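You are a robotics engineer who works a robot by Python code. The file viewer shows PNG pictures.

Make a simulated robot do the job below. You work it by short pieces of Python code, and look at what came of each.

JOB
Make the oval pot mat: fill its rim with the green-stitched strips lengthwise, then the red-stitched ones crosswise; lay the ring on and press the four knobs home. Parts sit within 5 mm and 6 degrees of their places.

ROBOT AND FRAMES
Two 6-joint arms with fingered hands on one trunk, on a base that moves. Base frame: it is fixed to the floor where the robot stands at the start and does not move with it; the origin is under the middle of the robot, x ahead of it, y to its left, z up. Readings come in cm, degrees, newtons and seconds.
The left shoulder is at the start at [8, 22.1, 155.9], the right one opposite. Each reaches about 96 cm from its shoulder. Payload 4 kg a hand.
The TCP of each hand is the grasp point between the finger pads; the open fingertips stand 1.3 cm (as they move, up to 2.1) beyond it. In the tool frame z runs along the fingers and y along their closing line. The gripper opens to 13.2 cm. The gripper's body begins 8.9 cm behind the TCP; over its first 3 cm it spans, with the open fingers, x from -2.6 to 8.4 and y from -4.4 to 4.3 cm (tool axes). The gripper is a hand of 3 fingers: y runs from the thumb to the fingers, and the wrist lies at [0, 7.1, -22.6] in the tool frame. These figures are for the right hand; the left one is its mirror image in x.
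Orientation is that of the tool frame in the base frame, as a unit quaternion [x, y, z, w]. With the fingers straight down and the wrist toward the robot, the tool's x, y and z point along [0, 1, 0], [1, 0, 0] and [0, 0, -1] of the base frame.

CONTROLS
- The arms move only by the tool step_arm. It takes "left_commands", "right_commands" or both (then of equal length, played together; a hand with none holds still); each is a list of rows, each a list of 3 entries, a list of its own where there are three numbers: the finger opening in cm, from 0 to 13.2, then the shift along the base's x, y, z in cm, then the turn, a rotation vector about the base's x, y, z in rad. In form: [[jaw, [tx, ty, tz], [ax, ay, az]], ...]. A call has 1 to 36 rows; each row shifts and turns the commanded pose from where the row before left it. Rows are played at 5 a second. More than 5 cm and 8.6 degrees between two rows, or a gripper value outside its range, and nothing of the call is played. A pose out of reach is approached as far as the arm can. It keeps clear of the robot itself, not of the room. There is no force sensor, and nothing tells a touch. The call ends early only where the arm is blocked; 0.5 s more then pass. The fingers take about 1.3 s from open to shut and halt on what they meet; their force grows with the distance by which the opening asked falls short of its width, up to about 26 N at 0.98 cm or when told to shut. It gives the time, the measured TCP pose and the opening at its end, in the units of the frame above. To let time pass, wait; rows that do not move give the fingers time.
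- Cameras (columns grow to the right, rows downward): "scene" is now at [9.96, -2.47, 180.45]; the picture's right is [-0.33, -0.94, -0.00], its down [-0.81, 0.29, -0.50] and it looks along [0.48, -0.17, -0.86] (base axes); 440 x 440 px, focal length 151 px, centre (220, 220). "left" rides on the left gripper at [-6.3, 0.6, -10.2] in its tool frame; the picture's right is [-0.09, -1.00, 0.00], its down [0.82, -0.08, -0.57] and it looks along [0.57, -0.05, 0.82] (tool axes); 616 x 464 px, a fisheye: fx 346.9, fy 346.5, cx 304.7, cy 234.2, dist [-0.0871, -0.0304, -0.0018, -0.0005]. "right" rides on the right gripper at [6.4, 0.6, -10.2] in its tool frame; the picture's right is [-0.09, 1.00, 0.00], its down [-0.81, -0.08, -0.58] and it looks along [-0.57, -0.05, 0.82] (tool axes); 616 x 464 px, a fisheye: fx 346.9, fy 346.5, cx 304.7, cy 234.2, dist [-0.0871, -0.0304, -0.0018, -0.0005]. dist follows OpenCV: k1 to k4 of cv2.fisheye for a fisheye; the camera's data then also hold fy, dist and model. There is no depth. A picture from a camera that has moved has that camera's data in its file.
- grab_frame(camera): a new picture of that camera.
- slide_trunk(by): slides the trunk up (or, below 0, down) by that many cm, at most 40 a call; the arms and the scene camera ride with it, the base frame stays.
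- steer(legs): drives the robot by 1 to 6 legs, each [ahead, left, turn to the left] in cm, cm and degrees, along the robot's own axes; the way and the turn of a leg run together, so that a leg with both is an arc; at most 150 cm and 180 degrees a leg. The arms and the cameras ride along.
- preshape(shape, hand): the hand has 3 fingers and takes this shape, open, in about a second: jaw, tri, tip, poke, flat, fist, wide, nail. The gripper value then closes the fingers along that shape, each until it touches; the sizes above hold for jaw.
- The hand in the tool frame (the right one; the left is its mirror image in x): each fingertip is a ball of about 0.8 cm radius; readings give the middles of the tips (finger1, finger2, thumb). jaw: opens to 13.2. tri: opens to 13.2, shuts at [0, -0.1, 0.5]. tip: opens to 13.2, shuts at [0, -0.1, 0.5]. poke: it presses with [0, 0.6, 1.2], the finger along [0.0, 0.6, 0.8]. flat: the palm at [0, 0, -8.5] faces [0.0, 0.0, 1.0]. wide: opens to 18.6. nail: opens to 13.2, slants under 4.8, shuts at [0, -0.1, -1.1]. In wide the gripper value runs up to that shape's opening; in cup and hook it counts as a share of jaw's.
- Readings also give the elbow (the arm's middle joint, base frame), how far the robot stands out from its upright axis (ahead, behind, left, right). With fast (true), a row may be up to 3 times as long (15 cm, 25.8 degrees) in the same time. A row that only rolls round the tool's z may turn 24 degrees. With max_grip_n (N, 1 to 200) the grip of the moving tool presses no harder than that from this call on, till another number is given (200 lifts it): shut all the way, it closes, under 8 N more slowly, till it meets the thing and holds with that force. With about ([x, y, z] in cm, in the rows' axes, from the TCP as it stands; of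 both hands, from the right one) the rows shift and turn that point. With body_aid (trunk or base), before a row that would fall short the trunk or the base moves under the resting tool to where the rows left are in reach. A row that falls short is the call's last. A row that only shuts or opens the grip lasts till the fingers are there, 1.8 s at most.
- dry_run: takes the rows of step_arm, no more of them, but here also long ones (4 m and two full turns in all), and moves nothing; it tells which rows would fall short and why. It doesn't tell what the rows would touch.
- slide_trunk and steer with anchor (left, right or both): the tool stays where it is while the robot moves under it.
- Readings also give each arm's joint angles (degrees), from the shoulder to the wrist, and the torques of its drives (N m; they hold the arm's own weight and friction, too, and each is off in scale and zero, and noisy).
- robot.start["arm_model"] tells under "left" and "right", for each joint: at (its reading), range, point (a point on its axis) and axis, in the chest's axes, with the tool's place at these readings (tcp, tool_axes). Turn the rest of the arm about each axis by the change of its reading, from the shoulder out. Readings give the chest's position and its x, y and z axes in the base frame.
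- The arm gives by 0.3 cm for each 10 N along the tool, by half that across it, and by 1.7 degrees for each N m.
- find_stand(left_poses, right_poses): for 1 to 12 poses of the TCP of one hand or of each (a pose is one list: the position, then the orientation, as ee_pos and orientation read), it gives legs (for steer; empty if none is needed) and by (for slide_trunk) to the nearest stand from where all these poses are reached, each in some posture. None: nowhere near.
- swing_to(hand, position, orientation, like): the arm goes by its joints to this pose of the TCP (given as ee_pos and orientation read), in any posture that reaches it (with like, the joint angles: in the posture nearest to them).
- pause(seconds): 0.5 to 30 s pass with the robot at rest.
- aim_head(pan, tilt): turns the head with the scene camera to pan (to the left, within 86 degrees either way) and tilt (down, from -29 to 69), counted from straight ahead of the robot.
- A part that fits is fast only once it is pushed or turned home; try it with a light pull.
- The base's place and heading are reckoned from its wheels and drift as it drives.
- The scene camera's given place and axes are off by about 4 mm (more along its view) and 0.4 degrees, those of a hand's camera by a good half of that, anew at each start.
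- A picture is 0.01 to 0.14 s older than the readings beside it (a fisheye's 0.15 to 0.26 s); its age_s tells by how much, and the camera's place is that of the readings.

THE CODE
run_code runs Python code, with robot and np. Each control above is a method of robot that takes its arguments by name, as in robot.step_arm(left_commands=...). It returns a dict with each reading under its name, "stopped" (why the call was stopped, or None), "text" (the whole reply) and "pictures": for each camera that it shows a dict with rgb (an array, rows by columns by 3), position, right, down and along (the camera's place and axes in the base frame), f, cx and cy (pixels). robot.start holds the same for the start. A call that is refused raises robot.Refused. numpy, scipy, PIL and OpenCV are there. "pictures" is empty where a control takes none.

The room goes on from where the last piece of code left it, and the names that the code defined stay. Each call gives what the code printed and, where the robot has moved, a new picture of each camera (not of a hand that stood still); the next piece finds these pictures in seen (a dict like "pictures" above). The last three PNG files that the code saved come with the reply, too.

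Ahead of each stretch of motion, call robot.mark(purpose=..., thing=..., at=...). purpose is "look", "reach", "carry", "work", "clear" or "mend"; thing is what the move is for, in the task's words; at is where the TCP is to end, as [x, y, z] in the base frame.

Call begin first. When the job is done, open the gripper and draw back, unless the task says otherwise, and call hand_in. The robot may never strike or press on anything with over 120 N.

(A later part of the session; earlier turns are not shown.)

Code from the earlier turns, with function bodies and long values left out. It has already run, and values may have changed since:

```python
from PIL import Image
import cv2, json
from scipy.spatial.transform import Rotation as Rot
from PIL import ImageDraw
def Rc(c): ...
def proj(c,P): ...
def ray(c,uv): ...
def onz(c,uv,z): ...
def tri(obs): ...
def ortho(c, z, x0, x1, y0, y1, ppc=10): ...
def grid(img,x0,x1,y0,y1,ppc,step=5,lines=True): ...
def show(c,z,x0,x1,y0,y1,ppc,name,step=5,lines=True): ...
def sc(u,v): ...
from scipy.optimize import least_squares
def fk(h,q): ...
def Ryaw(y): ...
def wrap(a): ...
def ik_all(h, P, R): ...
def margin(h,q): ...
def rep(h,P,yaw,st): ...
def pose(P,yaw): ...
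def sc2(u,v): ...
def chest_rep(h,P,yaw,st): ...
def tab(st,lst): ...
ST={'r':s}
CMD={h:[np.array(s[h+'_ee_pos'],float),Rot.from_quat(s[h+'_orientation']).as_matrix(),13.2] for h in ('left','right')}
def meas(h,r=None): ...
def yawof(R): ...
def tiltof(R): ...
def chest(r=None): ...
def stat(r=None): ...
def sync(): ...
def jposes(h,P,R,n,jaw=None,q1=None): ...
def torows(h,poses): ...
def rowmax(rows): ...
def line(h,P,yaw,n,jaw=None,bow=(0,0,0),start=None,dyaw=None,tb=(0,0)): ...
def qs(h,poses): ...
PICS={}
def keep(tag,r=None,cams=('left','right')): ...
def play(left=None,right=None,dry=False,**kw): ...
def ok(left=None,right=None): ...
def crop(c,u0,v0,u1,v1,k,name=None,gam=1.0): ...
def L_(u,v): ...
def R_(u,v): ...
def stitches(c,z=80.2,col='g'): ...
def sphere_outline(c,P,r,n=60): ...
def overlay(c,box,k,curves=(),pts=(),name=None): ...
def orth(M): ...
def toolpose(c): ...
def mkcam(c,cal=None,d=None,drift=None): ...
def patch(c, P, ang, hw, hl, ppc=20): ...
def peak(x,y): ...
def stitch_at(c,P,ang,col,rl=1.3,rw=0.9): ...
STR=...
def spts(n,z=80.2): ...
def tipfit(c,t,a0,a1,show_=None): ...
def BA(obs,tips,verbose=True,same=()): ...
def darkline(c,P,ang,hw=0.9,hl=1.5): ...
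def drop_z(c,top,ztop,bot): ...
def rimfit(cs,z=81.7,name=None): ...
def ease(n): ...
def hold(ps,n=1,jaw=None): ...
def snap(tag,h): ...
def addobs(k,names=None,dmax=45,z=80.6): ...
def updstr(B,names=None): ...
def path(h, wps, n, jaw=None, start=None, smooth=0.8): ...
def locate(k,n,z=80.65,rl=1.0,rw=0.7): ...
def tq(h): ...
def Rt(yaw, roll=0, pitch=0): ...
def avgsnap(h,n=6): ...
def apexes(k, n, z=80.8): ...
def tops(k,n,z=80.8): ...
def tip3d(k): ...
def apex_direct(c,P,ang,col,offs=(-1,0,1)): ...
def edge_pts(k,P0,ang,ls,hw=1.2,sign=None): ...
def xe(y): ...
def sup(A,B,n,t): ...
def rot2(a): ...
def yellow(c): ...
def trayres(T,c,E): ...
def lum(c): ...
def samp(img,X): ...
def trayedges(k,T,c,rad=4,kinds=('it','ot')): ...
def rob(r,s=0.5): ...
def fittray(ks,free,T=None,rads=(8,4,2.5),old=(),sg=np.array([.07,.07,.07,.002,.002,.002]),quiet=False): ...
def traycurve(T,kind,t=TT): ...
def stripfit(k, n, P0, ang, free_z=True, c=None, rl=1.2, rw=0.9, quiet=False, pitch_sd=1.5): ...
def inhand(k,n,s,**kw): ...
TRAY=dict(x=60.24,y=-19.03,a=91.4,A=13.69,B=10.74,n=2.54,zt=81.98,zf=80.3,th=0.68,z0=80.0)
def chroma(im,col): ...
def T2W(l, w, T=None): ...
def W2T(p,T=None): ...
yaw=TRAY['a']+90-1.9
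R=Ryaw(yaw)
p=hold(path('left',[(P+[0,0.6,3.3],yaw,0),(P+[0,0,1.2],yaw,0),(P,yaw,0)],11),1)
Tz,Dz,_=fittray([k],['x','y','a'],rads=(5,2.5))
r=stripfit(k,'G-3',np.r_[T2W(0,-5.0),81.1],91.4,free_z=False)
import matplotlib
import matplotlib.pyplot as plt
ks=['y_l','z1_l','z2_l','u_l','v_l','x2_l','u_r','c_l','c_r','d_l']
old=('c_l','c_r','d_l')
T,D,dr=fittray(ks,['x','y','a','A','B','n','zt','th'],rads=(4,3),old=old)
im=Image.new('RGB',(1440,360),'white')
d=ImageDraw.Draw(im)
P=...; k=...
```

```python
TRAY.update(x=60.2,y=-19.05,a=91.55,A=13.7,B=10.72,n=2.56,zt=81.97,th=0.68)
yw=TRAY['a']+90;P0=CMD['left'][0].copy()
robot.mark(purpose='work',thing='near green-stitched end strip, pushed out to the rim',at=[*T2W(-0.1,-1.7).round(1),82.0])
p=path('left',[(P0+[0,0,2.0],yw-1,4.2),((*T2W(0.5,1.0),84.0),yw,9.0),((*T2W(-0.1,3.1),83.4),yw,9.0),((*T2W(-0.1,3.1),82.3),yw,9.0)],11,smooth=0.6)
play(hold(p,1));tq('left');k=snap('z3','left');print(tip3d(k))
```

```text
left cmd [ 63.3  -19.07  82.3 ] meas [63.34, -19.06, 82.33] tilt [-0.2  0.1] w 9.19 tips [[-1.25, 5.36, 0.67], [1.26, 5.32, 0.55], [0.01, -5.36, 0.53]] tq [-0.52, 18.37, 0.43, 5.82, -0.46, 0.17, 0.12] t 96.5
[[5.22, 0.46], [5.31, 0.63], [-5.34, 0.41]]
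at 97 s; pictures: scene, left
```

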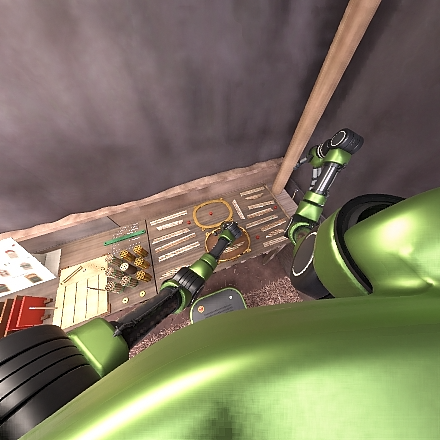

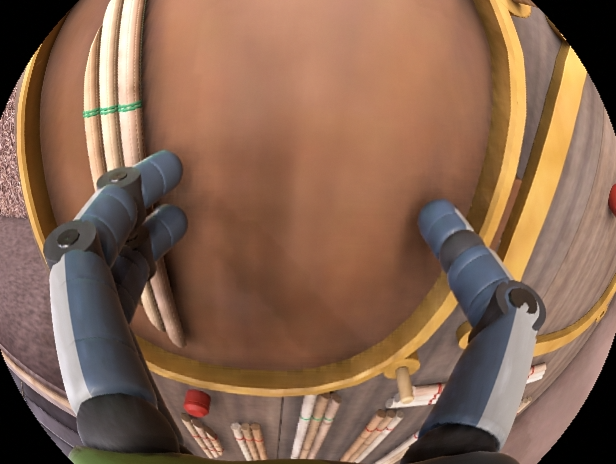

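```python
p=path('left',[((*T2W(-0.05,2.6),81.92),yw,9.0),((*T2W(0,-1.45),81.92),yw,9.0)],8,smooth=0.5)
play(hold(p,1));tq('left');k=snap('z4','left');PICS[k]['rgb']=avgsnap('left',3)
Tz,Dz,_=fittray([k],['x','y'],rads=(5,2.5));c=mkcam(PICS[k],d=Dz[k])
for sg in (-1,1):
    r=stitch_at(c,np.r_[T2W(sg*3.55,-8.9),81.05],91.5,'g')
    if r: print(W2T(r[0],Tz).round(2),r[1])
show(c,80.75,47,62,-33,-11,40,'a.png',step=1,lines=False)
```

```text
left cmd [ 58.75 -19.09  81.92] meas [58.84, -18.97, 81.91] tilt [-0.2  0.1] w 9.06 tips [[-1.16, 5.34, 0.59], [1.23, 5.4, 0.45], [0.01, -5.36, 0.53]] tq [-1.47, 16.35, 0.87, 6.66, -0.31, -0.1, -0.03] t 99.4
{'x': 60.22, 'y': -18.8} drift [0. 0. 0.] {'z4_l': (102, 1.09, [0.0, -0.0, -0.09])}
[ 3.24 -9.06] 3.1891532
at 99 s; pictures: scene, left, a.png
```

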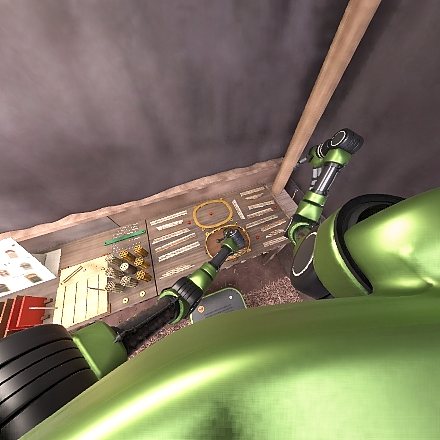

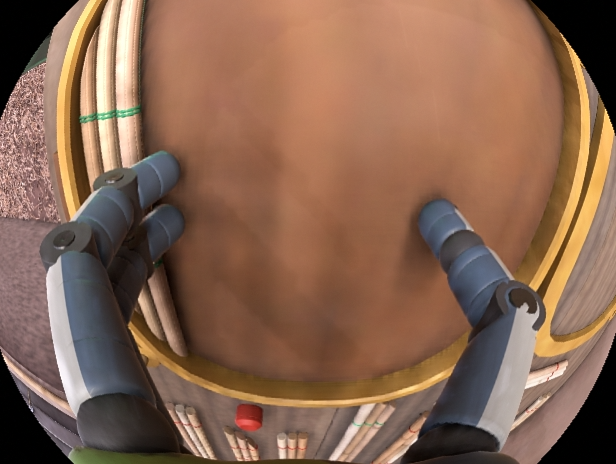

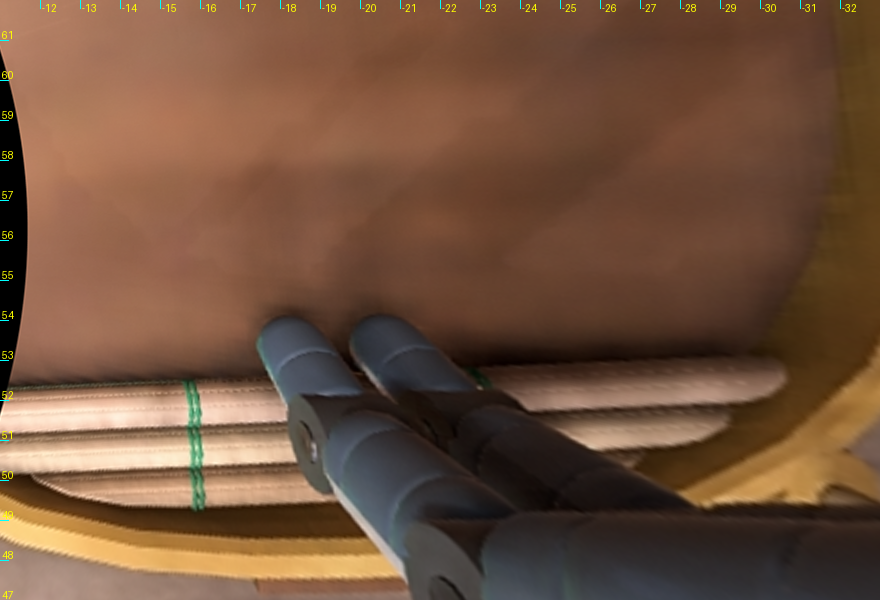

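```python
P0=CMD['left'][0].copy();R=CMD['left'][1]
play([(np.r_[T2W(0,-1.68),81.92],R,9.0)]*2);tq('left')
robot.mark(purpose='reach',thing='far green-stitched end strip',at=[53.8,15.7,81.4])
p=path('left',[((*T2W(0.2,-1.0),83.6),yw,8.0),((57.5,-7,87.2),yw,4.2)],8)
play(hold(p,1));k=snap('A1','left')
Tz,Dz,_=fittray([k],['x','y'],rads=(5,2.5));r=stripfit(k,'G-3',np.r_[T2W(0,-9.2),81.1],91.6,free_z=False,c=mkcam(PICS[k],d=Dz[k]))
if r: print(W2T(r[0],Tz))
show(mkcam(PICS[k],d=Dz[k]),80.8,47,62,-33,-4,35,'a.png',step=1,lines=False)
p=path('left',[((55,8,86.8),181.6,4.2),((53.8,15.7,84.5),181.7,4.2)],10)
play(hold(p,1));tq('left');k=snap('A2','left');STR['G+3'][:3]=[53.8,15.75,91.7];locate(k,'G+3',80.74);stripfit(k,'G+3',(53.8,15.75,80.8),91.7,free_z=False)
```

```text
left cmd [ 58.52 -19.1   81.92] meas [58.69, -19.22, 81.97] tilt [-0.2  0.1] w 9.06 tips [[-1.16, 5.34, 0.59], [1.15, 5.29, 0.45], [0.01, -5.36, 0.53]] tq [-1.25, 16.01, 0.33, 6.5, -0.43, -0.06, 0.03] t 100.0
{'x': 60.13, 'y': -19.01} drift [0. 0. 0.] {'A1_l': (200, 0.75, [0.0, 0.0, 0.05])}
A1_l G-3 stitches seen: 1
left cmd [53.8 15.7 84.5] meas [53.86, 15.71, 84.53] tilt [ 0.2 -0.2] w 4.23 tips [[-1.14, 2.89, 0.47], [1.32, 2.84, 0.5], [-0.04, -3.07, 0.45]] tq [-0.65, 1.92, 0.52, 6.03, -0.02, 0.38, -0.07] t 105.5
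A2_l G+3 [([54.03, 12.21], 2.88), ([53.77, 19.27], 2.97)] tcp [53.8  15.63 84.48]
   centre [53.9  15.72 80.71] ang 92.09
A2_l G+3 top centre [53.91 15.73 80.8 ] ang 91.93 pitch -0.00 roll -0.00 rms 0.70
at 106 s; pictures: scene, left, a.png
```

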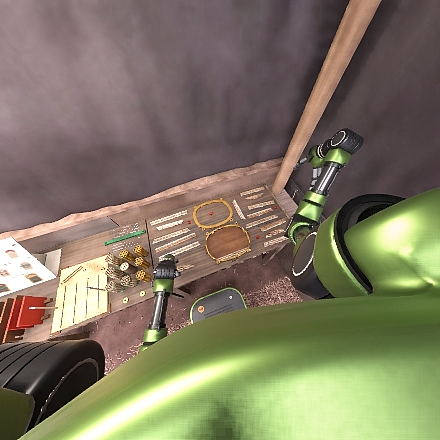

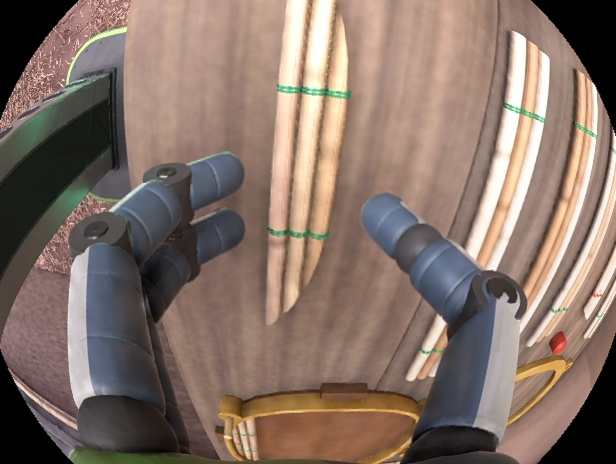

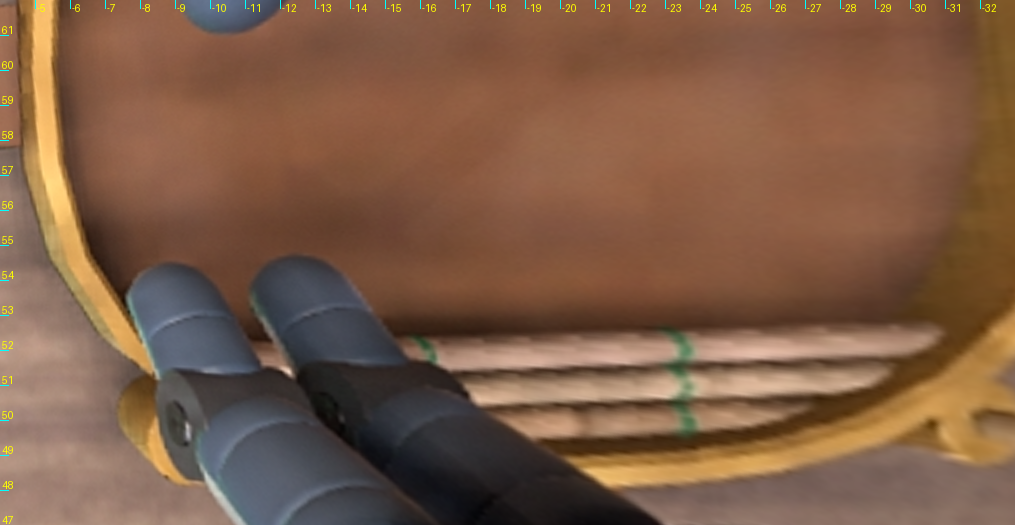

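```python
def slide_near(n,cen,an,yt,margin=1.15,turn=76,nrows=None,z=81.42,bow=(0,0,0)):
    h='left';a=line(h,(cen[0],cen[1],z),an+90,5,jaw=4.1)
    b=hold(a,1,jaw=0);end=np.array([xe(yt)+margin,yt,z]);nrows=nrows or int(max(13,np.linalg.norm(end-a[-1][0])/1.6))
    p=hold(b+line(h,end,180+turn,nrows,start=b[-1],bow=bow),1)
    q=qs(h,p);print('joint margin',min(margin_(h,x) for x in q))
    if not ok(p): return
    robot.mark(purpose='carry',thing=n+', to the table edge for a deeper grip',at=end.round(1).tolist())
    play(p,max_grip_n=4);tq(h)
def margin_(h,x): return round(float(margin(h,x[:7])),1)
def flatpose(k,n,P,ang):
    r=stripfit(k,n,(P[0],P[1],80.8),ang,free_z=False,rl=1.6,rw=1.1);c=r[2];h=c['cam']
    off=CMD[h][0]-c['tcp'];return r[0]+off*[1,1,0],np.degrees(np.arctan2(r[1][1,0],r[1][0,0]))
slide_near('far green-stitched end strip',(53.88,15.75),91.9,11)
k=snap('A3','left');cen,an=flatpose(k,'G+3',CMD['left'][0],163);print(cen,an,cen[0]-xe(cen[1]));print(edge_pts(k,(44.7,19),-89,[0,2,4,12,14,16]))
```

```text
joint margin 12.2
left cmd [45.95 11.   81.42] meas [46.02, 11.0, 81.59] tilt [0.2 0.3] w 2.46 tips [[-1.2, 2.15, 0.5], [1.19, 2.16, 0.59], [0.0, -2.13, 0.42]] tq [-1.19, 2.98, 0.03, 5.26, 0.05, -0.45, -0.01] t 110.9
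A3_l G+3 top centre [46.04 10.99 80.8 ] ang 165.25 pitch 0.01 roll 0.00 rms 2.33
[46.01529792 11.02609104 80.8005421 ] 165.24544881635998 1.2188980182846834
[[44.39, 18.99], [44.48, 17.0], [44.57, 15.0], [43.82, 6.98], [43.93, 4.98], [45.08, 3.0]]
at 111 s; pictures: scene, left
```

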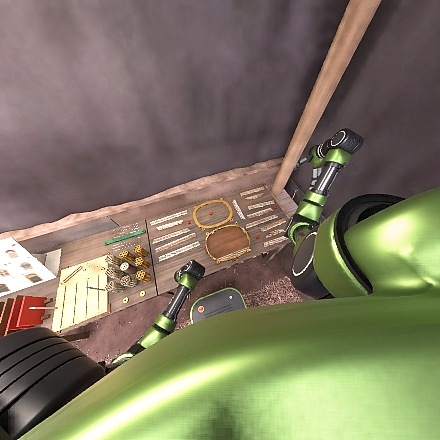

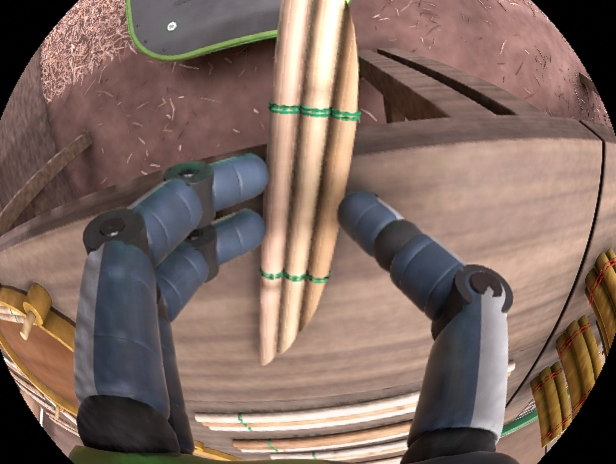

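```python
def regrip(h,n,label,cen,an,s,hyaw,zg=80.68,F=10,dest=None):
    # an: direction from the strip's middle to its overhanging end
    P0,R0_,_=CMD[h];u=np.array([np.cos(np.radians(an)),np.sin(np.radians(an)),0]);cen=np.array([cen[0],cen[1],0.])
    G_=cen+s*u;G_[2]=zg
    p=[(P0,R0_,4.0)]
    p+=path(h,[((*(cen+(s-0.2)*u)[:2],P0[2]),hyaw,4.0),(G_,hyaw,4.0)],6,start=p[-1],smooth=0.5)
    p=hold(p,1)
    if not ok(**{h:p}): return
    robot.mark(purpose='reach',thing=label,at=G_.round(1).tolist())
    play(**{h:p},max_grip_n=4);k=snap('tmp',h);r=inhand(k,n,s)
    if r is None or abs(r[0][1])>0.5 or not -0.55<r[0][2]<0.2 or abs(abs(r[0][0])-s)>0.6: print('CHECK');return
    R=CMD[h][1];P=G_+R@[0,r[0][1],0]*1.0+[0,0,np.clip(-r[0][2]-0.17,-0.25,0.25)]
    play(**{h:[(P,R,4.0),(P,R,0)]},max_grip_n=F)
    robot.mark(purpose='carry',thing=label,at=dest or [60,-19,83])
    play(**{h:[(P+[0,0,z],R,0) for z in (0.25,0.65,1.0,1.0)]});tq(h);k=snap('tmp2',h);return inhand(k,n,s)
IH=regrip('left','G+3','far green-stitched end strip',cen,an,3.05,an+90)
```

```text
tmp_l G+3 in hand: top centre (tool) [ 2.93  0.03 -0.03] yaw off 0.31 pitch -0.69 roll 0.37
left cmd [43.06 11.77 81.54] meas [43.05, 11.61, 81.53] tilt [-0.1  0.4] w 0.01 tips [[-1.2, 0.29, 0.4], [1.21, 0.19, 0.37], [-0.03, -0.41, 0.22]] tq [-1.12, 1.74, 0.75, 5.71, -0.34, -0.36, -0.01] t 116.1
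in hand: not found
at 116 s; pictures: scene, left
```

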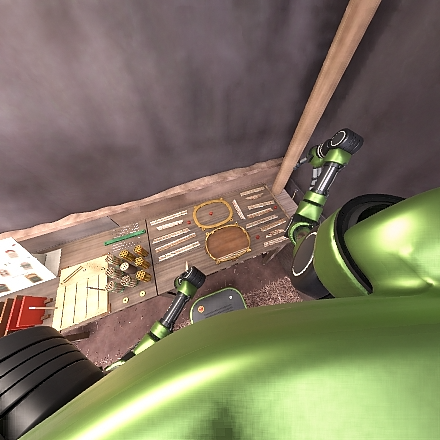

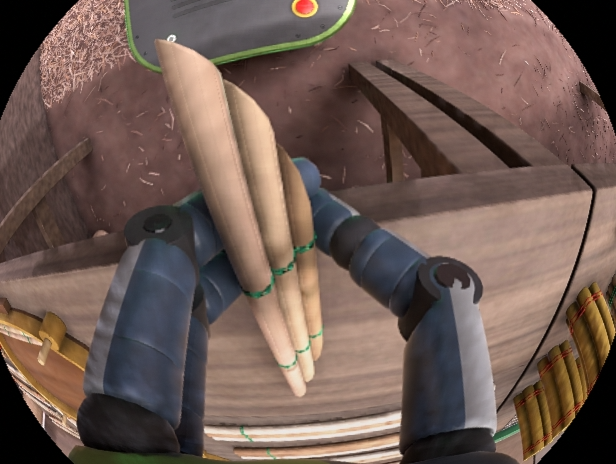

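```python
k='tmp2_l';c=mkcam(PICS[k]);PICS['B1_l']=PICS[k];PICS['B0_l']=PICS['tmp_l']
crop(c,140,20,380,410,3,'a.png',gam=0.8)
kk=snap('B1','right');cr_=mkcam(PICS[kk]);cr_['rgb']=avgsnap('right',6);uv=proj(cr_,meas('left')[0]);print(uv)
crop(cr_,int(uv[0])-70,int(uv[1])-35,int(uv[0])+50,int(uv[1])+35,9,'b.png',gam=0.8)
print(ST['r']['left_fingertips'])
```

```text
[414.46816244 369.29606774]
[[-1.2, 0.29, 0.4], [1.21, 0.19, 0.37], [-0.03, -0.41, 0.22]]
at 116 s; pictures: a.png, b.png
```

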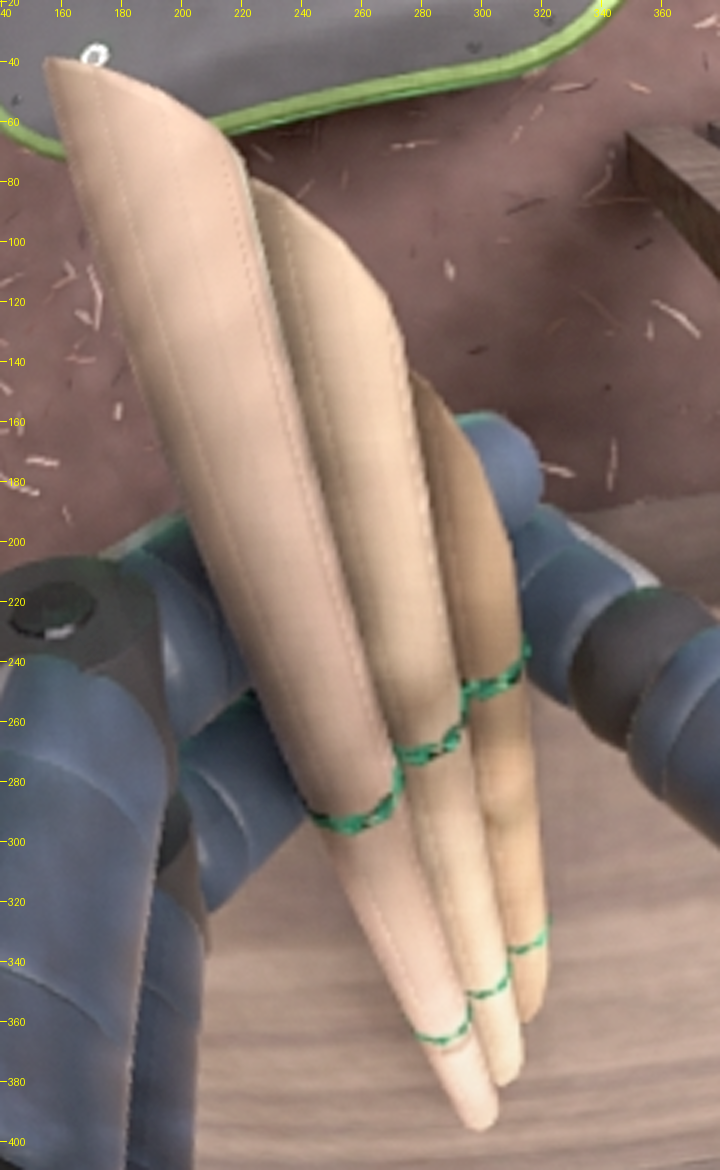

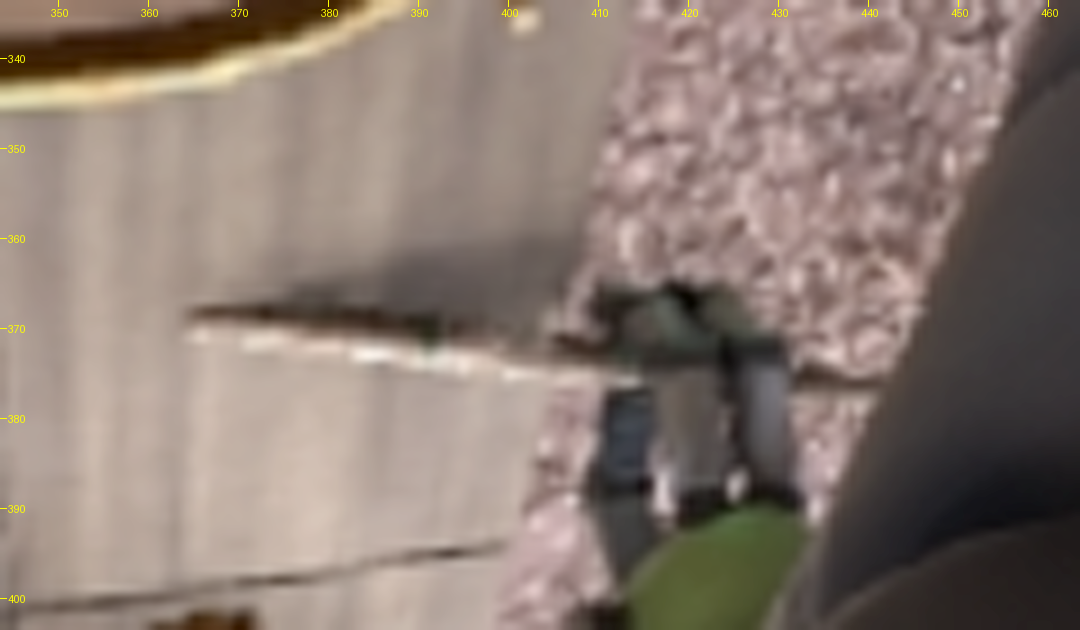

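```python
pts={(3.545,1,.42):(256,294),(3.545,0,.42):(281,271),(3.545,-1,.42):(304,249.5),(-3.545,1,.42):(286.5,366),(-3.545,0,.42):(302,350),(-3.545,-1,.42):(316,335),(10.85,1.48,0):(155,40),(-10.6,1.25,0.25):(299,396)}
X=np.array(list(pts));U=np.array(list(pts.values()),float)
def f(x): return (proj(c,x[:3]+X@Rot.from_euler('ZYX',x[3:],degrees=True).as_matrix().T)-U).ravel()
so=least_squares(f,[46,11,83,165,-10,35]);x=so.x;Q=Rot.from_euler('ZYX',x[3:],degrees=True).as_matrix();print(x.round(2),so.fun.round(1))
for q in [(0,.27,0),(-10.7,1.3,-.3),(-8.7,0.3,-.4),(-6,-.9,-.4),(10.85,1.48,0),(3,-1,0),(3,1,0)]:
    P=x[:3]+Q@q;print(q,P.round(2),(c['R'].T@(P-c['tcp'])).round(2))
```

```text
[ 46.5   10.36  82.77 174.63 -15.02  48.53] [ 4.4 -2.4  2.9 -2.1  1.9 -2.1  0.4  0.4 -1.2  1.5 -1.7  1.8 -2.9  1.8
 -4.9  1.7]
(0, 0.27, 0) [46.54 10.18 82.96] [ 3.78  0.46 -1.45]
(-10.7, 1.3, -0.3) [56.89  8.3  80.74] [14.28 -0.28  0.76]
(-8.7, 0.3, -0.4) [54.81  9.08 80.48] [12.07 -0.52  1.03]
(-6, -0.9, -0.4) [52.06 10.14 80.31] [ 9.14 -0.86  1.21]
(10.85, 1.48, 0) [36.26 10.34 86.65] [-6.22  2.84 -5.13]
(3, -1, 0) [43.49 11.31 82.82] [ 0.54  0.13 -1.3 ]
(3, 1, 0) [43.75  9.96 84.27] [ 1.13  1.36 -2.75]
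at 116 s; pictures: none, as the robot has not moved
```

```python
robot.mark(purpose='mend',thing='far green-stitched end strip',at=[45.1,11.3,81.6])
P0,R,_=CMD['left'];d=R[:,0]
p=[(P0+d*a+[0,0,0.08],R,0) for a in (0.2,0.7,1.3,1.8,2.1,2.1)]
play(p,max_grip_n=4);tq('left');k=snap('B2','left')
```

```text
left cmd [45.09 11.23 81.62] meas [45.09, 11.33, 81.51] tilt [-0.1  0.2] w 0.01 tips [[-1.24, 0.35, 0.57], [1.17, 0.29, 0.46], [0.02, -0.47, 0.35]] tq [-0.94, 3.18, 0.37, 5.64, -0.48, -0.43, -0.03] t 117.6
at 118 s; pictures: scene, left
```

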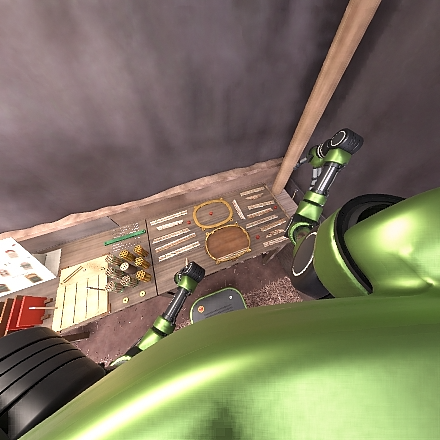

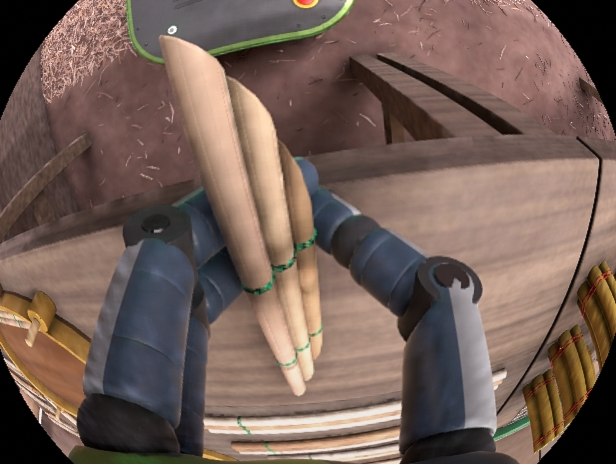

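```python
P0,R,_=CMD['left']
p=[(P0+R[:,1]*min(0.5,j*0.1)+[0,0,0.1],R,j) for j in (0.5,1.0,1.5,2.0,2.5,3.0,3.5,4.0,4.6,5.2,5.2,5.2)]
play(p);tq('left');k=snap('B3','left');cen,an=flatpose(k,'G+3',(48.3,10),168);print(cen,an,cen[0]-xe(cen[1]))
```

```text
left cmd [44.96 10.75 81.72] meas [44.99, 10.72, 81.74] tilt [-0.1  0.2] w 5.06 tips [[-1.2, 3.36, 0.61], [1.27, 3.4, 0.46], [-0.05, -3.48, 0.49]] tq [-0.89, 2.77, 0.77, 5.56, -0.44, -0.43, -0.01] t 122.0
B3_l G+3 top centre [48.11 10.27 80.8 ] ang 163.90 pitch -0.00 roll -0.00 rms 0.78
[48.19976449 10.28318343 80.79999202] 163.8999733806525 3.3862777139097346
at 122 s; pictures: scene, left
```

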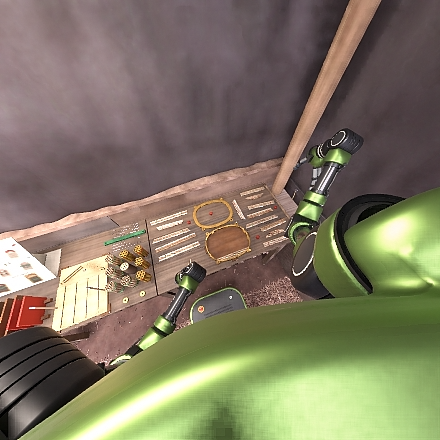

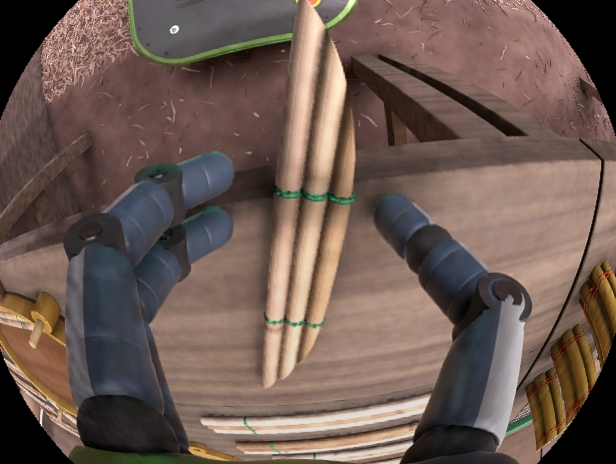

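```python
def Dflat(k,n,P,ang):
    # height of the strip's top over the TCP, from the stitch spacing, the strip lying level
    sv=list(STR[n]);STR[n][:3]=[P[0],P[1],ang]
    try:
        c,o=apexes(k,n,P[2] if len(P)>2 else 80.8);z=P[2] if len(P)>2 else 80.8
        if o[0] is None or o[1] is None: return None
        return np.mean([c['position'][2]-(c['position'][2]-z)*STR[n][3]/np.linalg.norm(o[0][j]-o[1][j])-c['tcp'][2] for j in range(3)])
    finally: STR[n]=sv
def regrip(h,n,label,cen,an,s,hyaw,zg=80.8,F=7,dest=None,Dw=-0.10):
    P0,R0_,_=CMD[h];u=np.array([np.cos(np.radians(an)),np.sin(np.radians(an)),0]);cen=np.array([cen[0],cen[1],0.])
    G_=cen+s*u;G_[2]=zg
    p=[(P0,R0_,3.8)]
    p+=path(h,[((*(cen+(s-0.2)*u)[:2],P0[2]),hyaw,3.8),(G_,hyaw,3.8)],6,start=p[-1],smooth=0.5)
    p=hold(p,1)
    if not ok(**{h:p}): return
    robot.mark(purpose='reach',thing=label,at=G_.round(1).tolist())
    play(**{h:p},max_grip_n=F);k=snap('tmp',h);r=inhand(k,n,s)
    c=mkcam(PICS[k]);D=None if r is None else Dflat(k,n,np.r_[(c['tcp']+c['R']@r[0])[:2],80.8],an);print('D',D)
    if r is None or D is None or abs(r[0][1])>0.45 or abs(D-Dw)>0.3 or abs(abs(r[0][0])-s)>0.6: print('CHECK');return
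    R=CMD[h][1];P=G_+R@[0,r[0][1],0]*1.0+[0,0,D-Dw]
    play(**{h:[(P,R,3.45),(P,R,3.1),(P,R,2.75),(P,R,0)]});tq(h);k=snap('tmp1',h);r1=inhand(k,n,s)
    if r1 is None or ST['r'][h+'_width']<2.2: print('CHECK grip');return
    robot.mark(purpose='carry',thing=label,at=dest or [60,-19,83])
    play(**{h:[(P+[0,0,z],R,0) for z in (0.25,0.65,1.0,1.0)]});tq(h);k=snap('tmp2',h);return inhand(k,n,s)
u=np.array([np.cos(np.radians(an)),np.sin(np.radians(an)),0]);c0=np.r_[cen[:2],81.45]-0.3*u
p=line('left',c0,an+90,5,jaw=3.8);p=hold(p,1,jaw=0);p=hold(p+line('left',c0+u*2.28,an+90+1,5,start=p[-1]),1)
play(p,max_grip_n=4);tq('left');k=snap('B4','left');cen,an=flatpose(k,'G+3',(46,11),165);print(cen,an,cen[0]-xe(cen[1]))
if 0.9<cen[0]-xe(cen[1])<1.5: IH=regrip('left','G+3','far green-stitched end strip',cen,an,3.05,an+90)
```

```text
left cmd [46.3  10.83 81.45] meas [46.45, 10.7, 81.53] tilt [-0.1  0.5] w 2.6 tips [[-1.22, 2.09, 0.48], [1.28, 2.21, 0.51], [-0.01, -2.18, 0.36]] tq [-1.34, 2.27, 0.58, 5.43, -0.25, -0.42, -0.04] t 125.2
B4_l G+3 top centre [46.11 10.89 80.8 ] ang 163.57 pitch 0.00 roll 0.00 rms 1.82
[45.97636596 10.97494403 80.80040315] 163.56717238253984 1.1787896777117837
tmp_l G+3 in hand: top centre (tool) [ 2.94 -0.01  0.21] yaw off -0.37 pitch -0.49 roll -0.46
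D -0.2821311402117506
left cmd [43.05 11.85 80.62] meas [43.18, 11.79, 80.5] tilt [0.  0.2] w 2.65 tips [[-1.18, 2.17, 0.51], [1.18, 2.05, 0.47], [0.05, -2.1, 0.3]] tq [-1.7, 1.21, 0.64, 5.69, -0.45, -0.43, -0.07] t 129.3
tmp1_l G+3 in hand: top centre (tool) [ 3.02 -0.03 -0.29] yaw off -0.59 pitch -0.37 roll -0.48
left cmd [43.05 11.85 81.62] meas [43.09, 11.89, 81.59] tilt [0.  0.2] w 2.71 tips [[-1.21, 1.99, 0.56], [1.18, 2.05, 0.47], [0.05, -2.1, 0.3]] tq [-0.73, 0.86, 0.67, 5.94, -0.49, -0.52, -0.05] t 130.4
tmp2_l G+3 in hand: top centre (tool) [ 3.12 -0.06 -0.17] yaw off -0.71 pitch -0.57 roll 1.17
at 130 s; pictures: scene, left
```

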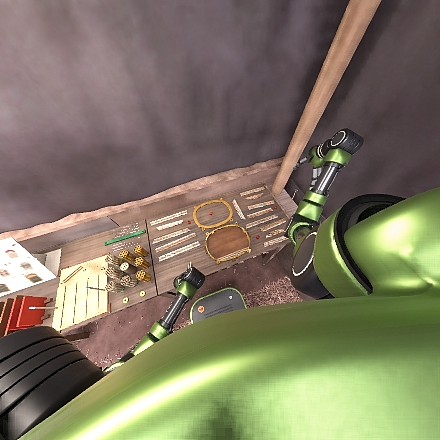

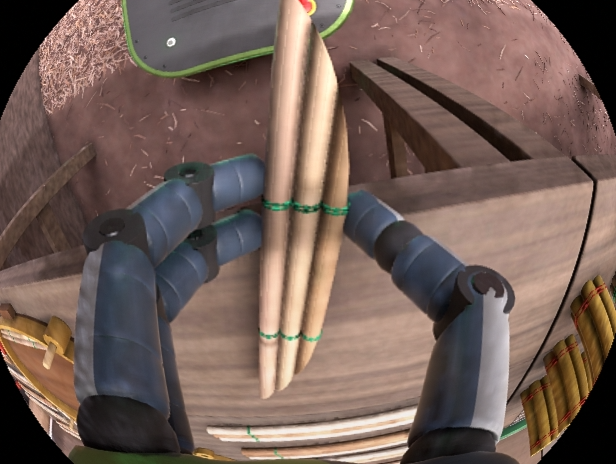

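```python
def shift(k1,k2,box):
    g=[cv2.cvtColor(PICS[k]['rgb'],cv2.COLOR_RGB2GRAY).astype(np.float32)[box[1]:box[3],box[0]:box[2]] for k in (k1,k2)]
    W=np.eye(2,3,dtype=np.float32);_,W=cv2.findTransformECC(g[0],g[1],W,cv2.MOTION_TRANSLATION,(3,100,1e-5),None,3);return W[:,2].round(2)
for a,b in (('tmp_l','tmp1_l'),('tmp1_l','tmp2_l'),('w_l','x1_l'),('x1_l','x2_l')):
    print(a,b,PICS[a]['tcp'],PICS[b]['tcp'],'floor',shift(a,b,(130,5,250,80)),'strips',shift(a,b,(300,420,415,455)),'edge',shift(a,b,(430,150,560,200)))
for k in ('tmp_l','tmp1_l','tmp2_l'):
    c=mkcam(PICS[k]);print(k,Dflat(k,'G+3',np.r_[(c['tcp']+c['R']@[3.05,0,0])[:2],c['tcp'][2]],163.5),tip3d(k))
```

```text
tmp_l tmp1_l [42.98 11.69 80.8 ] [43.18 11.79 80.5 ] floor [-0.53  0.87] strips [-3.06  5.07] edge [3.58 4.9 ]
Traceback (most recent call last):
  File "code73", line 6, in <module>
    print(a,b,PICS[a]['tcp'],PICS[b]['tcp'],'floor',shift(a,b,(130,5,250,80)),'strips',shift(a,b,(300,420,415,455)),'edge',shift(a,b,(430,150,560,200)))
                                                                                       ~~~~~^^^^^^^^^^^^^^^^^^^^^^^
  File "code73", line 4, in shift
    W=np.eye(2,3,dtype=np.float32);_,W=cv2.findTransformECC(g[0],g[1],W,cv2.MOTION_TRANSLATION,(3,100,1e-5),None,3);return W[:,2].round(2)
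                                       ~~~~~~~~~~~~~~~~~~~~^^^^^^^^^^^^^^^^^^^^^^^^^^^^^^^^^^^^^^^^^^^^^^^^^^^^^^^^
cv2.error: OpenCV(4.12.0) /io/opencv/modules/video/src/ecc.cpp:589: error: (-7:Iterations do not converge) The algorithm stopped before its convergence. The correlation is going to be minimized. Images may be uncorrelated or non-overlapped in function 'findTransformECC'
at 130 s; pictures: none, as the robot has not moved
```

```python
import inspect
print(CMD['left'][0],yawof(CMD['left'][1]),CMD['left'][2])
print(TRAY)
print(STR)
print(list(PICS.keys())[-10:])
```

```text
[43.05373394 11.84719329 81.61786886] -106.43282761746015 0
{'x': 60.2, 'y': -19.05, 'a': 91.55, 'A': 13.7, 'B': 10.72, 'n': 2.56, 'zt': 81.97, 'zf': 80.3, 'th': 0.68, 'z0': 80.0}
{'G-3': [45.96, 3.08, 161, np.float64(7.08785979203677), 'g'], 'G+3': [53.8, 15.75, 91.7, np.float64(7.082939835507956), 'g'], 'G+1': [np.float64(65.02551317972237), np.float64(11.806645046265317), np.float64(94.11000857050333), np.float64(18.27798836635714), 'g'], 'G0': [np.float64(71.48156489749172), np.float64(12.714130282473183), np.float64(96.18233627233066), np.float64(18.97578718819902), 'g'], 'G2a': [np.float64(77.63335673184338), np.float64(14.771721041125854), np.float64(92.85040480374629), np.float64(15.881137488247514), 'g'], 'G-1': [np.float64(92.03726820508503), np.float64(13.675901374552048), np.float64(93.86627911353762), np.float64(18.282189905944907), 'g'], 'R3a': [86, 14.2, 90, 11.6, 'r'], 'G2b': [np.float64(67.16731582272126), np.float64(-47.43054098224302), np.float64(91.51833736335797), np.float64(15.862005257772443), 'g'], 'R0': [np.float64(50.595522210046276), np.float64(-51.11663393889141), np.float64(90.07592984716598), np.float64(14.733507553232103), 'r'], 'R4a': [np.float64(56.086369237632134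), np.float64(-51.64318281454763), np.float64(93.34921299416351), np.float64(4.994277661018354), 'r'], 'R2a': [np.float64(61.518302376492), np.float64(-53.86083416943633), np.float64(94.68571887778238), np.float64(13.579598034585052), 'r'], 'R2b': [np.float64(73.58541005987858), np.float64(-49.453140485121665), np.float64(90.77908928955402), np.float64(13.577627548383292), 'r'], 'R1a': [np.float64(79.70235004668956), np.float64(-53.999166245772926), np.float64(86.68735119325136), np.float64(14.47013167781795), 'r'], 'R4b': [np.float64(88.2404783131475), np.float64(-53.136577041306666), np.float64(89.43189251922168), np.float64(4.991284480826297), 'r'], 'R1b': [np.float64(94.1405908122785), np.float64(-53.64282360645644), np.float64(90.21294829726816), np.float64(14.44037600274673), 'r'], 'R3b': [np.float64(81.87455128841133), np.float64(-35.94580628895821), np.float64(1.8331906296426723), np.float64(11.450614637716201), 'r']}
['A3_l', 'tmp_l', 'tmp2_l', 'B1_l', 'B0_l', 'B1_r', 'B2_l', 'B3_l', 'B4_l', 'tmp1_l']
at 130 s; pictures: none, as the robot has not moved
```

```python
from PIL import Image
s=robot.grab_frame(camera='scene')['pictures']['scene']; l=robot.grab_frame(camera='left')['pictures']['left']
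Image.fromarray(s['rgb']).resize((880,880),Image.LANCZOS).save('s.png'); Image.fromarray(l['rgb']).resize((1232,928),Image.LANCZOS).save('l.png')
```

```text
at 130 s; pictures: s.png, l.png
```

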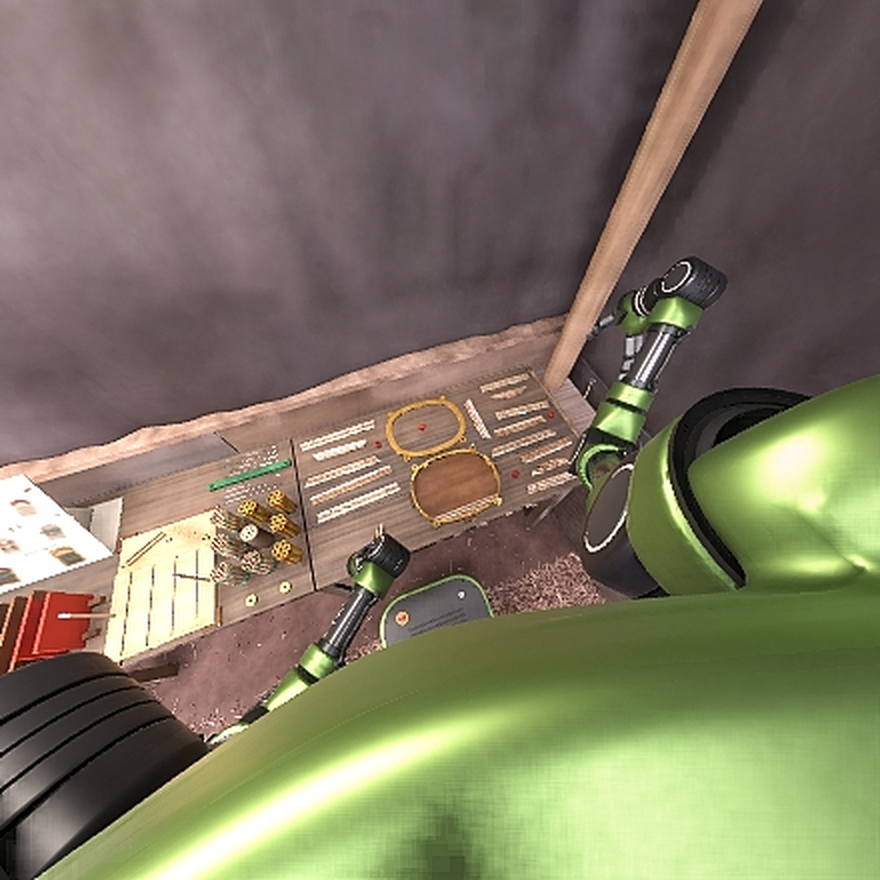

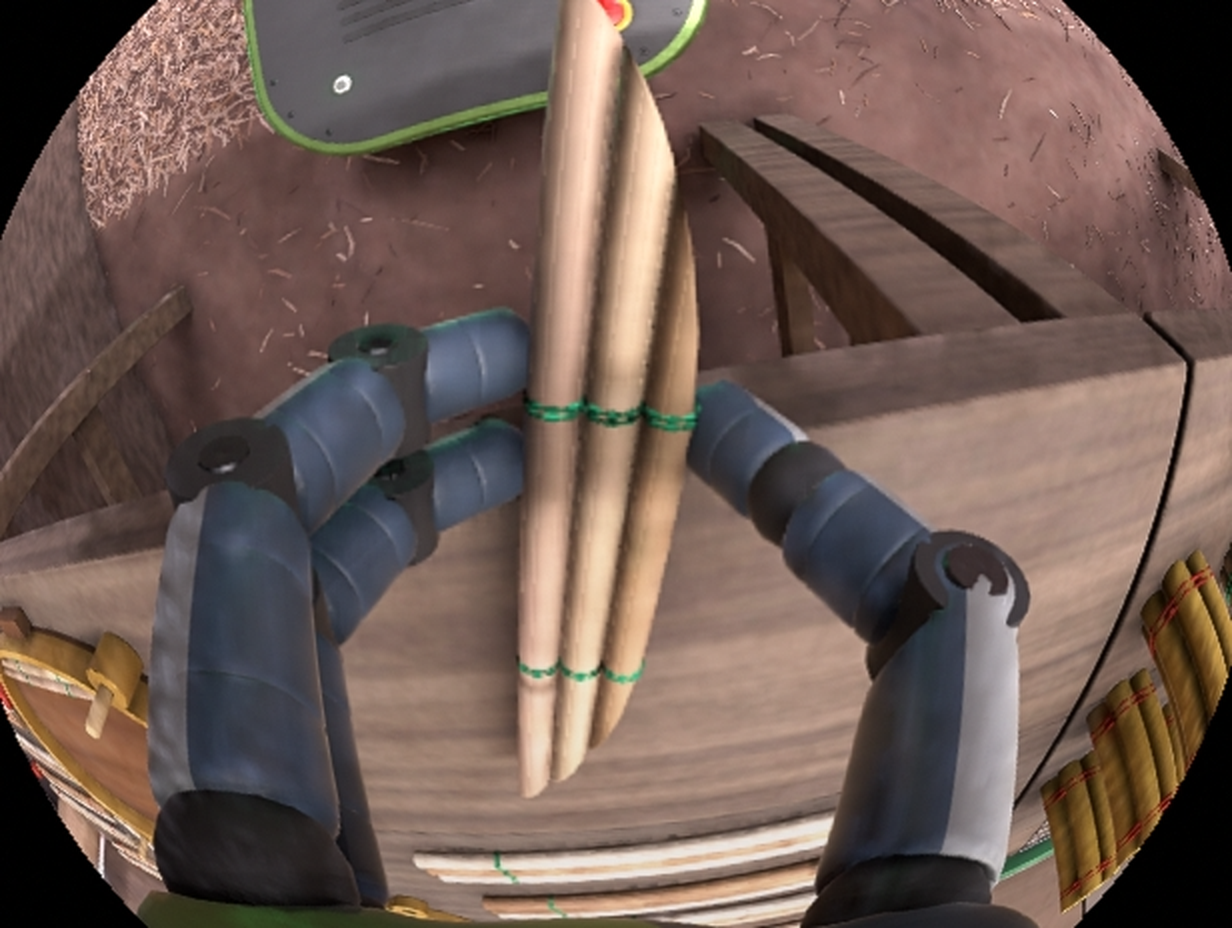

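```python
def placepose(t,Q,l,w,ang,z,yaw0,T=None):
    # hand pose (P,yaw) that puts the held strip's middle at tray (l,w), along ang
    d=Ryaw(yaw0)@Q[:,0];e=(ang-np.degrees(np.arctan2(d[1],d[0]))+90)%180-90;yaw=yaw0+e
    P=np.r_[T2W(l,w,T),0]-Ryaw(yaw)@t;P[2]=z;return P,yaw
k=snap('tmp','left');t,Q=inhand(k,'G+3',3.1)
P,yaw=placepose(t,Q,0,6.2,TRAY['a'],85.0,180);print(P,yaw)
P0=CMD['left'][0]
p=path('left',[(P0+[.6,-.2,1.8],249,0),((49.5,1.5,86.8),222,0),(P+[-2,2.5,1.8],yaw+5,0),(P,yaw,0)],20);p=hold(p,1)
q=qs('left',p);print(min(margin_('left',x) for x in q),[x[0].round(1).tolist() for x in p])
if ok(p):
    robot.mark(purpose='carry',thing='green-stitched far end strip',at=P.round(1).tolist())
    play(p);tq('left');k=snap('C1','left');r=inhand(k,'G+3',3.1);print(fittray([k],['x','y'],rads=(5,2.5))[0])
```

```text
tmp_l G+3 in hand: top centre (tool) [ 3.11 -0.06 -0.18] yaw off -0.70 pitch -0.66 roll 1.12
[ 66.21392707 -15.77506751  85.        ] 182.24625964789078
12.2 [[43.2, 11.8, 82.0], [43.4, 11.7, 82.6], [43.7, 11.5, 83.2], [44.3, 10.5, 83.8], [45.2, 8.9, 84.3], [46.3, 7.1, 84.9], [47.3, 5.3, 85.5], [48.5, 3.3, 86.2], [49.8, 1.3, 86.7], [52.0, -1.0, 86.8], [54.2, -3.3, 86.8], [56.4, -5.5, 86.8], [58.6, -7.6, 86.8], [60.6, -9.7, 86.8], [62.6, -11.6, 86.8], [64.1, -13.2, 86.7], [64.9, -14.1, 86.2], [65.4, -14.8, 85.7], [65.9, -15.4, 85.3], [66.2, -15.8, 85.0], [66.2, -15.8, 85.0]]
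left cmd [ 66.21 -15.78  85.  ] meas [66.42, -15.84, 84.97] tilt [-0.1 -0.2] w 2.71 tips [[-1.21, 1.99, 0.56], [1.18, 2.05, 0.47], [0.05, -2.1, 0.3]] tq [-1.3, 18.38, 0.42, 6.45, -0.47, 0.0, 0.06] t 135.2
C1_l G+3 in hand: top centre (tool) [ 3.13 -0.06 -0.16] yaw off -0.12 pitch -0.78 roll 0.34
{'x': 60.14, 'y': -18.81} drift [0. 0. 0.] {'C1_l': (134, 0.7, [0.0, -0.0, -0.04])}
{'x': np.float64(60.140690113639394), 'y': np.float64(-18.8114026049592), 'a': 91.55, 'A': 13.7, 'B': 10.72, 'n': 2.56, 'zt': 81.97, 'zf': 80.3, 'th': 0.68, 'z0': 80.0}
at 135 s; pictures: scene, left
```

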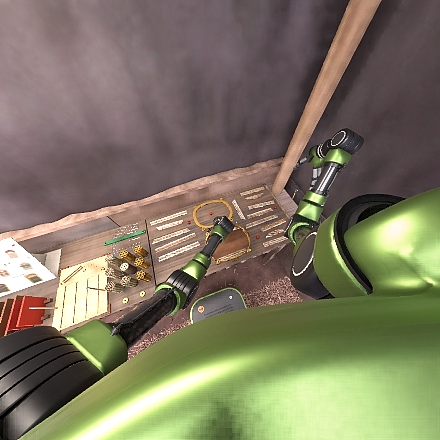

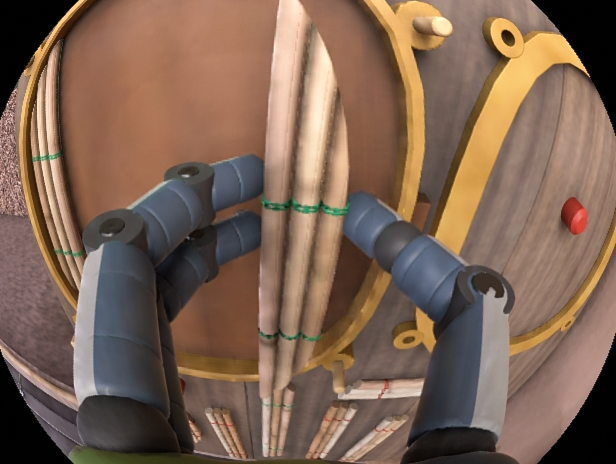

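```python
T=dict(TRAY);T['y']=-18.95
t,Q=r
P,yaw=placepose(t,Q,0,6.2,TRAY['a'],81.95,180,T);P[0]-=0.1;print(P,yaw)
a=hold(line('left',P,yaw,4,jaw=0),1);R=a[-1][1]
rel=[(P,R,3.0),(P,R,3.4),(P,R,3.8)]
def fpose(Pf,yaw,roll,jaw,tipy=None):
    # hand pose that has the middle of the two finger tips at Pf
    R=Rt(yaw,roll);return (np.array(Pf,float)-R@[0,(jaw/2+0.75) if tipy is None else tipy,0.5],R,jaw)
ya=180+TRAY['a']-90
sh=[fpose(np.r_[T2W(3.1*(1-u),3.45,T),81.45-0.1*u],ya,-20*v,3.8) for u,v in ((.2,.2),(.5,.5),(.8,.8),(1,1))]
pu=[fpose(np.r_[T2W(0,w,T),81.33],ya,-20,3.8) for w in (4.0,4.8,5.6,6.3,6.75,6.95,6.95)]
print([(x[0].round(2).tolist()) for x in a[-1:]+sh+pu])
if ok(a+rel+sh+pu):
    play(a);tq('left')
    robot.mark(purpose='carry',thing='green-stitched far end strip, against the far rim',at=pu[-1][0].round(1).tolist())
    play(rel+sh+pu);tq('left');k=snap('C2','left');rr=stripfit(k,'G+3',np.r_[T2W(0,9.2),81.15],TRAY['a'],free_z=False);T2=fittray([k],['x','y'],rads=(5,2.5))[0];print(W2T(rr[0],T2),W2T(rr[0]))
```

```text
[ 66.15061574 -15.65769443  81.95      ] 181.66896576923654
[[66.15, -15.66, 81.95], [66.19, -16.31, 82.11], [66.13, -17.24, 82.35], [66.04, -18.17, 82.58], [65.97, -18.79, 82.73], [66.52, -18.78, 82.71], [67.32, -18.76, 82.71], [68.12, -18.74, 82.71], [68.82, -18.72, 82.71], [69.27, -18.7, 82.71], [69.47, -18.7, 82.71], [69.47, -18.7, 82.71]]
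left cmd [ 66.15 -15.66  81.95] meas [66.27, -15.73, 81.83] tilt [-0.2 -0. ] w 2.71 tips [[-1.21, 1.99, 0.56], [1.18, 2.05, 0.47], [0.05, -2.1, 0.3]] tq [-1.54, 17.04, 0.5, 6.19, -0.33, 0.01, 0.03] t 136.7
left cmd [ 69.47 -18.7   82.71] meas [69.51, -18.7, 82.61] tilt [19.2  0.5] w 3.78 tips [[-1.22, 2.7, 0.46], [1.13, 2.74, 0.56], [0.02, -2.78, 0.37]] tq [-0.53, 17.51, 0.35, 4.17, -0.63, -0.23, 0.03] t 140.5
C2_l G+3 top centre [ 69.34 -18.76  81.15] ang 91.83 pitch -0.00 roll 0.00 rms 0.54
{'x': 60.13, 'y': -18.65} drift [0. 0. 0.] {'C2_l': (52, 0.76, [0.0, 0.0, -0.0])}
[-0.36078046  9.19995827] [0.04504129 9.14447452]
at 141 s; pictures: scene, left
```

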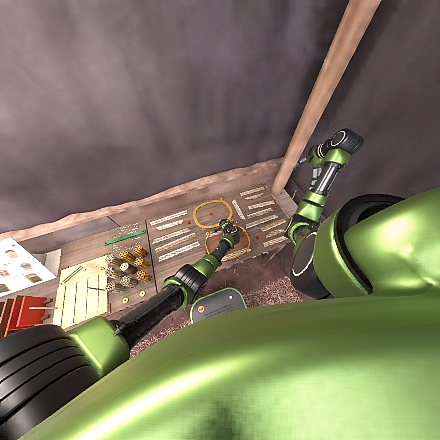

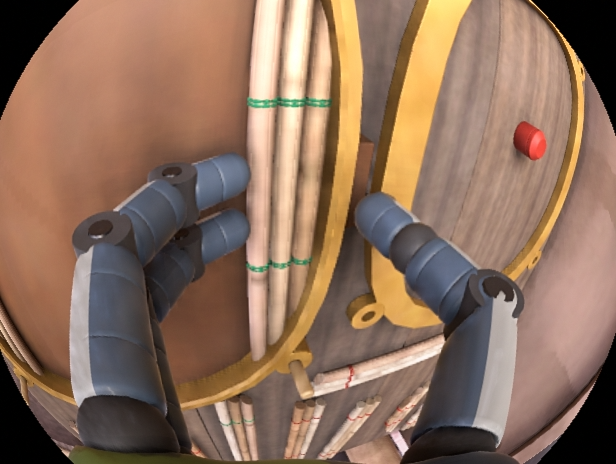

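```python
def tilted_path(h,wps,n,**kw): return path(h,wps,n,**kw)
P0=CMD['left'][0];s_=STR['G+1']
H=np.array([s_[0],s_[1],85.0])
p=path('left',[(P0+[-0.6,0.3,2.0],181.5,4.0),((67,-9,88),182,4.1),((65.2,8,87),184,4.1),(H,s_[2]+90,4.1)],15);p=hold(p,1)
print([x[0].round(1).tolist() for x in p])
if ok(p):
    robot.mark(purpose='reach',thing='green-stitched strip (next to the middle, far side)',at=[round(H[0],1),round(H[1],1),81.4])
    play(p);tq('left');k=snap('D1','left');cen,an=flatpose(k,'G+1',s_[:2],s_[2]);print(cen,an)
```

```text
[[69.3, -18.6, 83.3], [69.0, -18.4, 84.1], [68.7, -17.5, 85.0], [68.3, -15.4, 85.8], [67.8, -12.9, 86.6], [67.3, -10.3, 87.5], [66.8, -7.2, 87.9], [66.4, -3.6, 87.7], [66.1, -0.0, 87.5], [65.7, 3.4, 87.3], [65.4, 6.5, 87.1], [65.2, 8.7, 86.6], [65.1, 10.0, 85.9], [65.1, 11.1, 85.4], [65.0, 11.8, 85.0], [65.0, 11.8, 85.0]]
left cmd [65.03 11.81 85.  ] meas [65.21, 11.9, 84.98] tilt [ 0.  -0.3] w 4.04 tips [[-1.15, 2.77, 0.55], [1.2, 2.82, 0.64], [0.0, -2.91, 0.43]] tq [-0.67, 7.5, 0.26, 6.52, -0.08, 0.4, 0.01] t 144.0
D1_l G+1 stitches seen: 1
Traceback (most recent call last):
  File "code78", line 8, in <module>
    play(p);tq('left');k=snap('D1','left');cen,an=flatpose(k,'G+1',s_[:2],s_[2]);print(cen,an)
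                                                  ~~~~~~~~^^^^^^^^^^^^^^^^^^^^^^
  File "code66", line 12, in flatpose
    r=stripfit(k,n,(P[0],P[1],80.8),ang,free_z=False,rl=1.6,rw=1.1);c=r[2];h=c['cam']
                                                                      ~^^^
TypeError: 'NoneType' object is not subscriptable
at 144 s; pictures: scene, left
```

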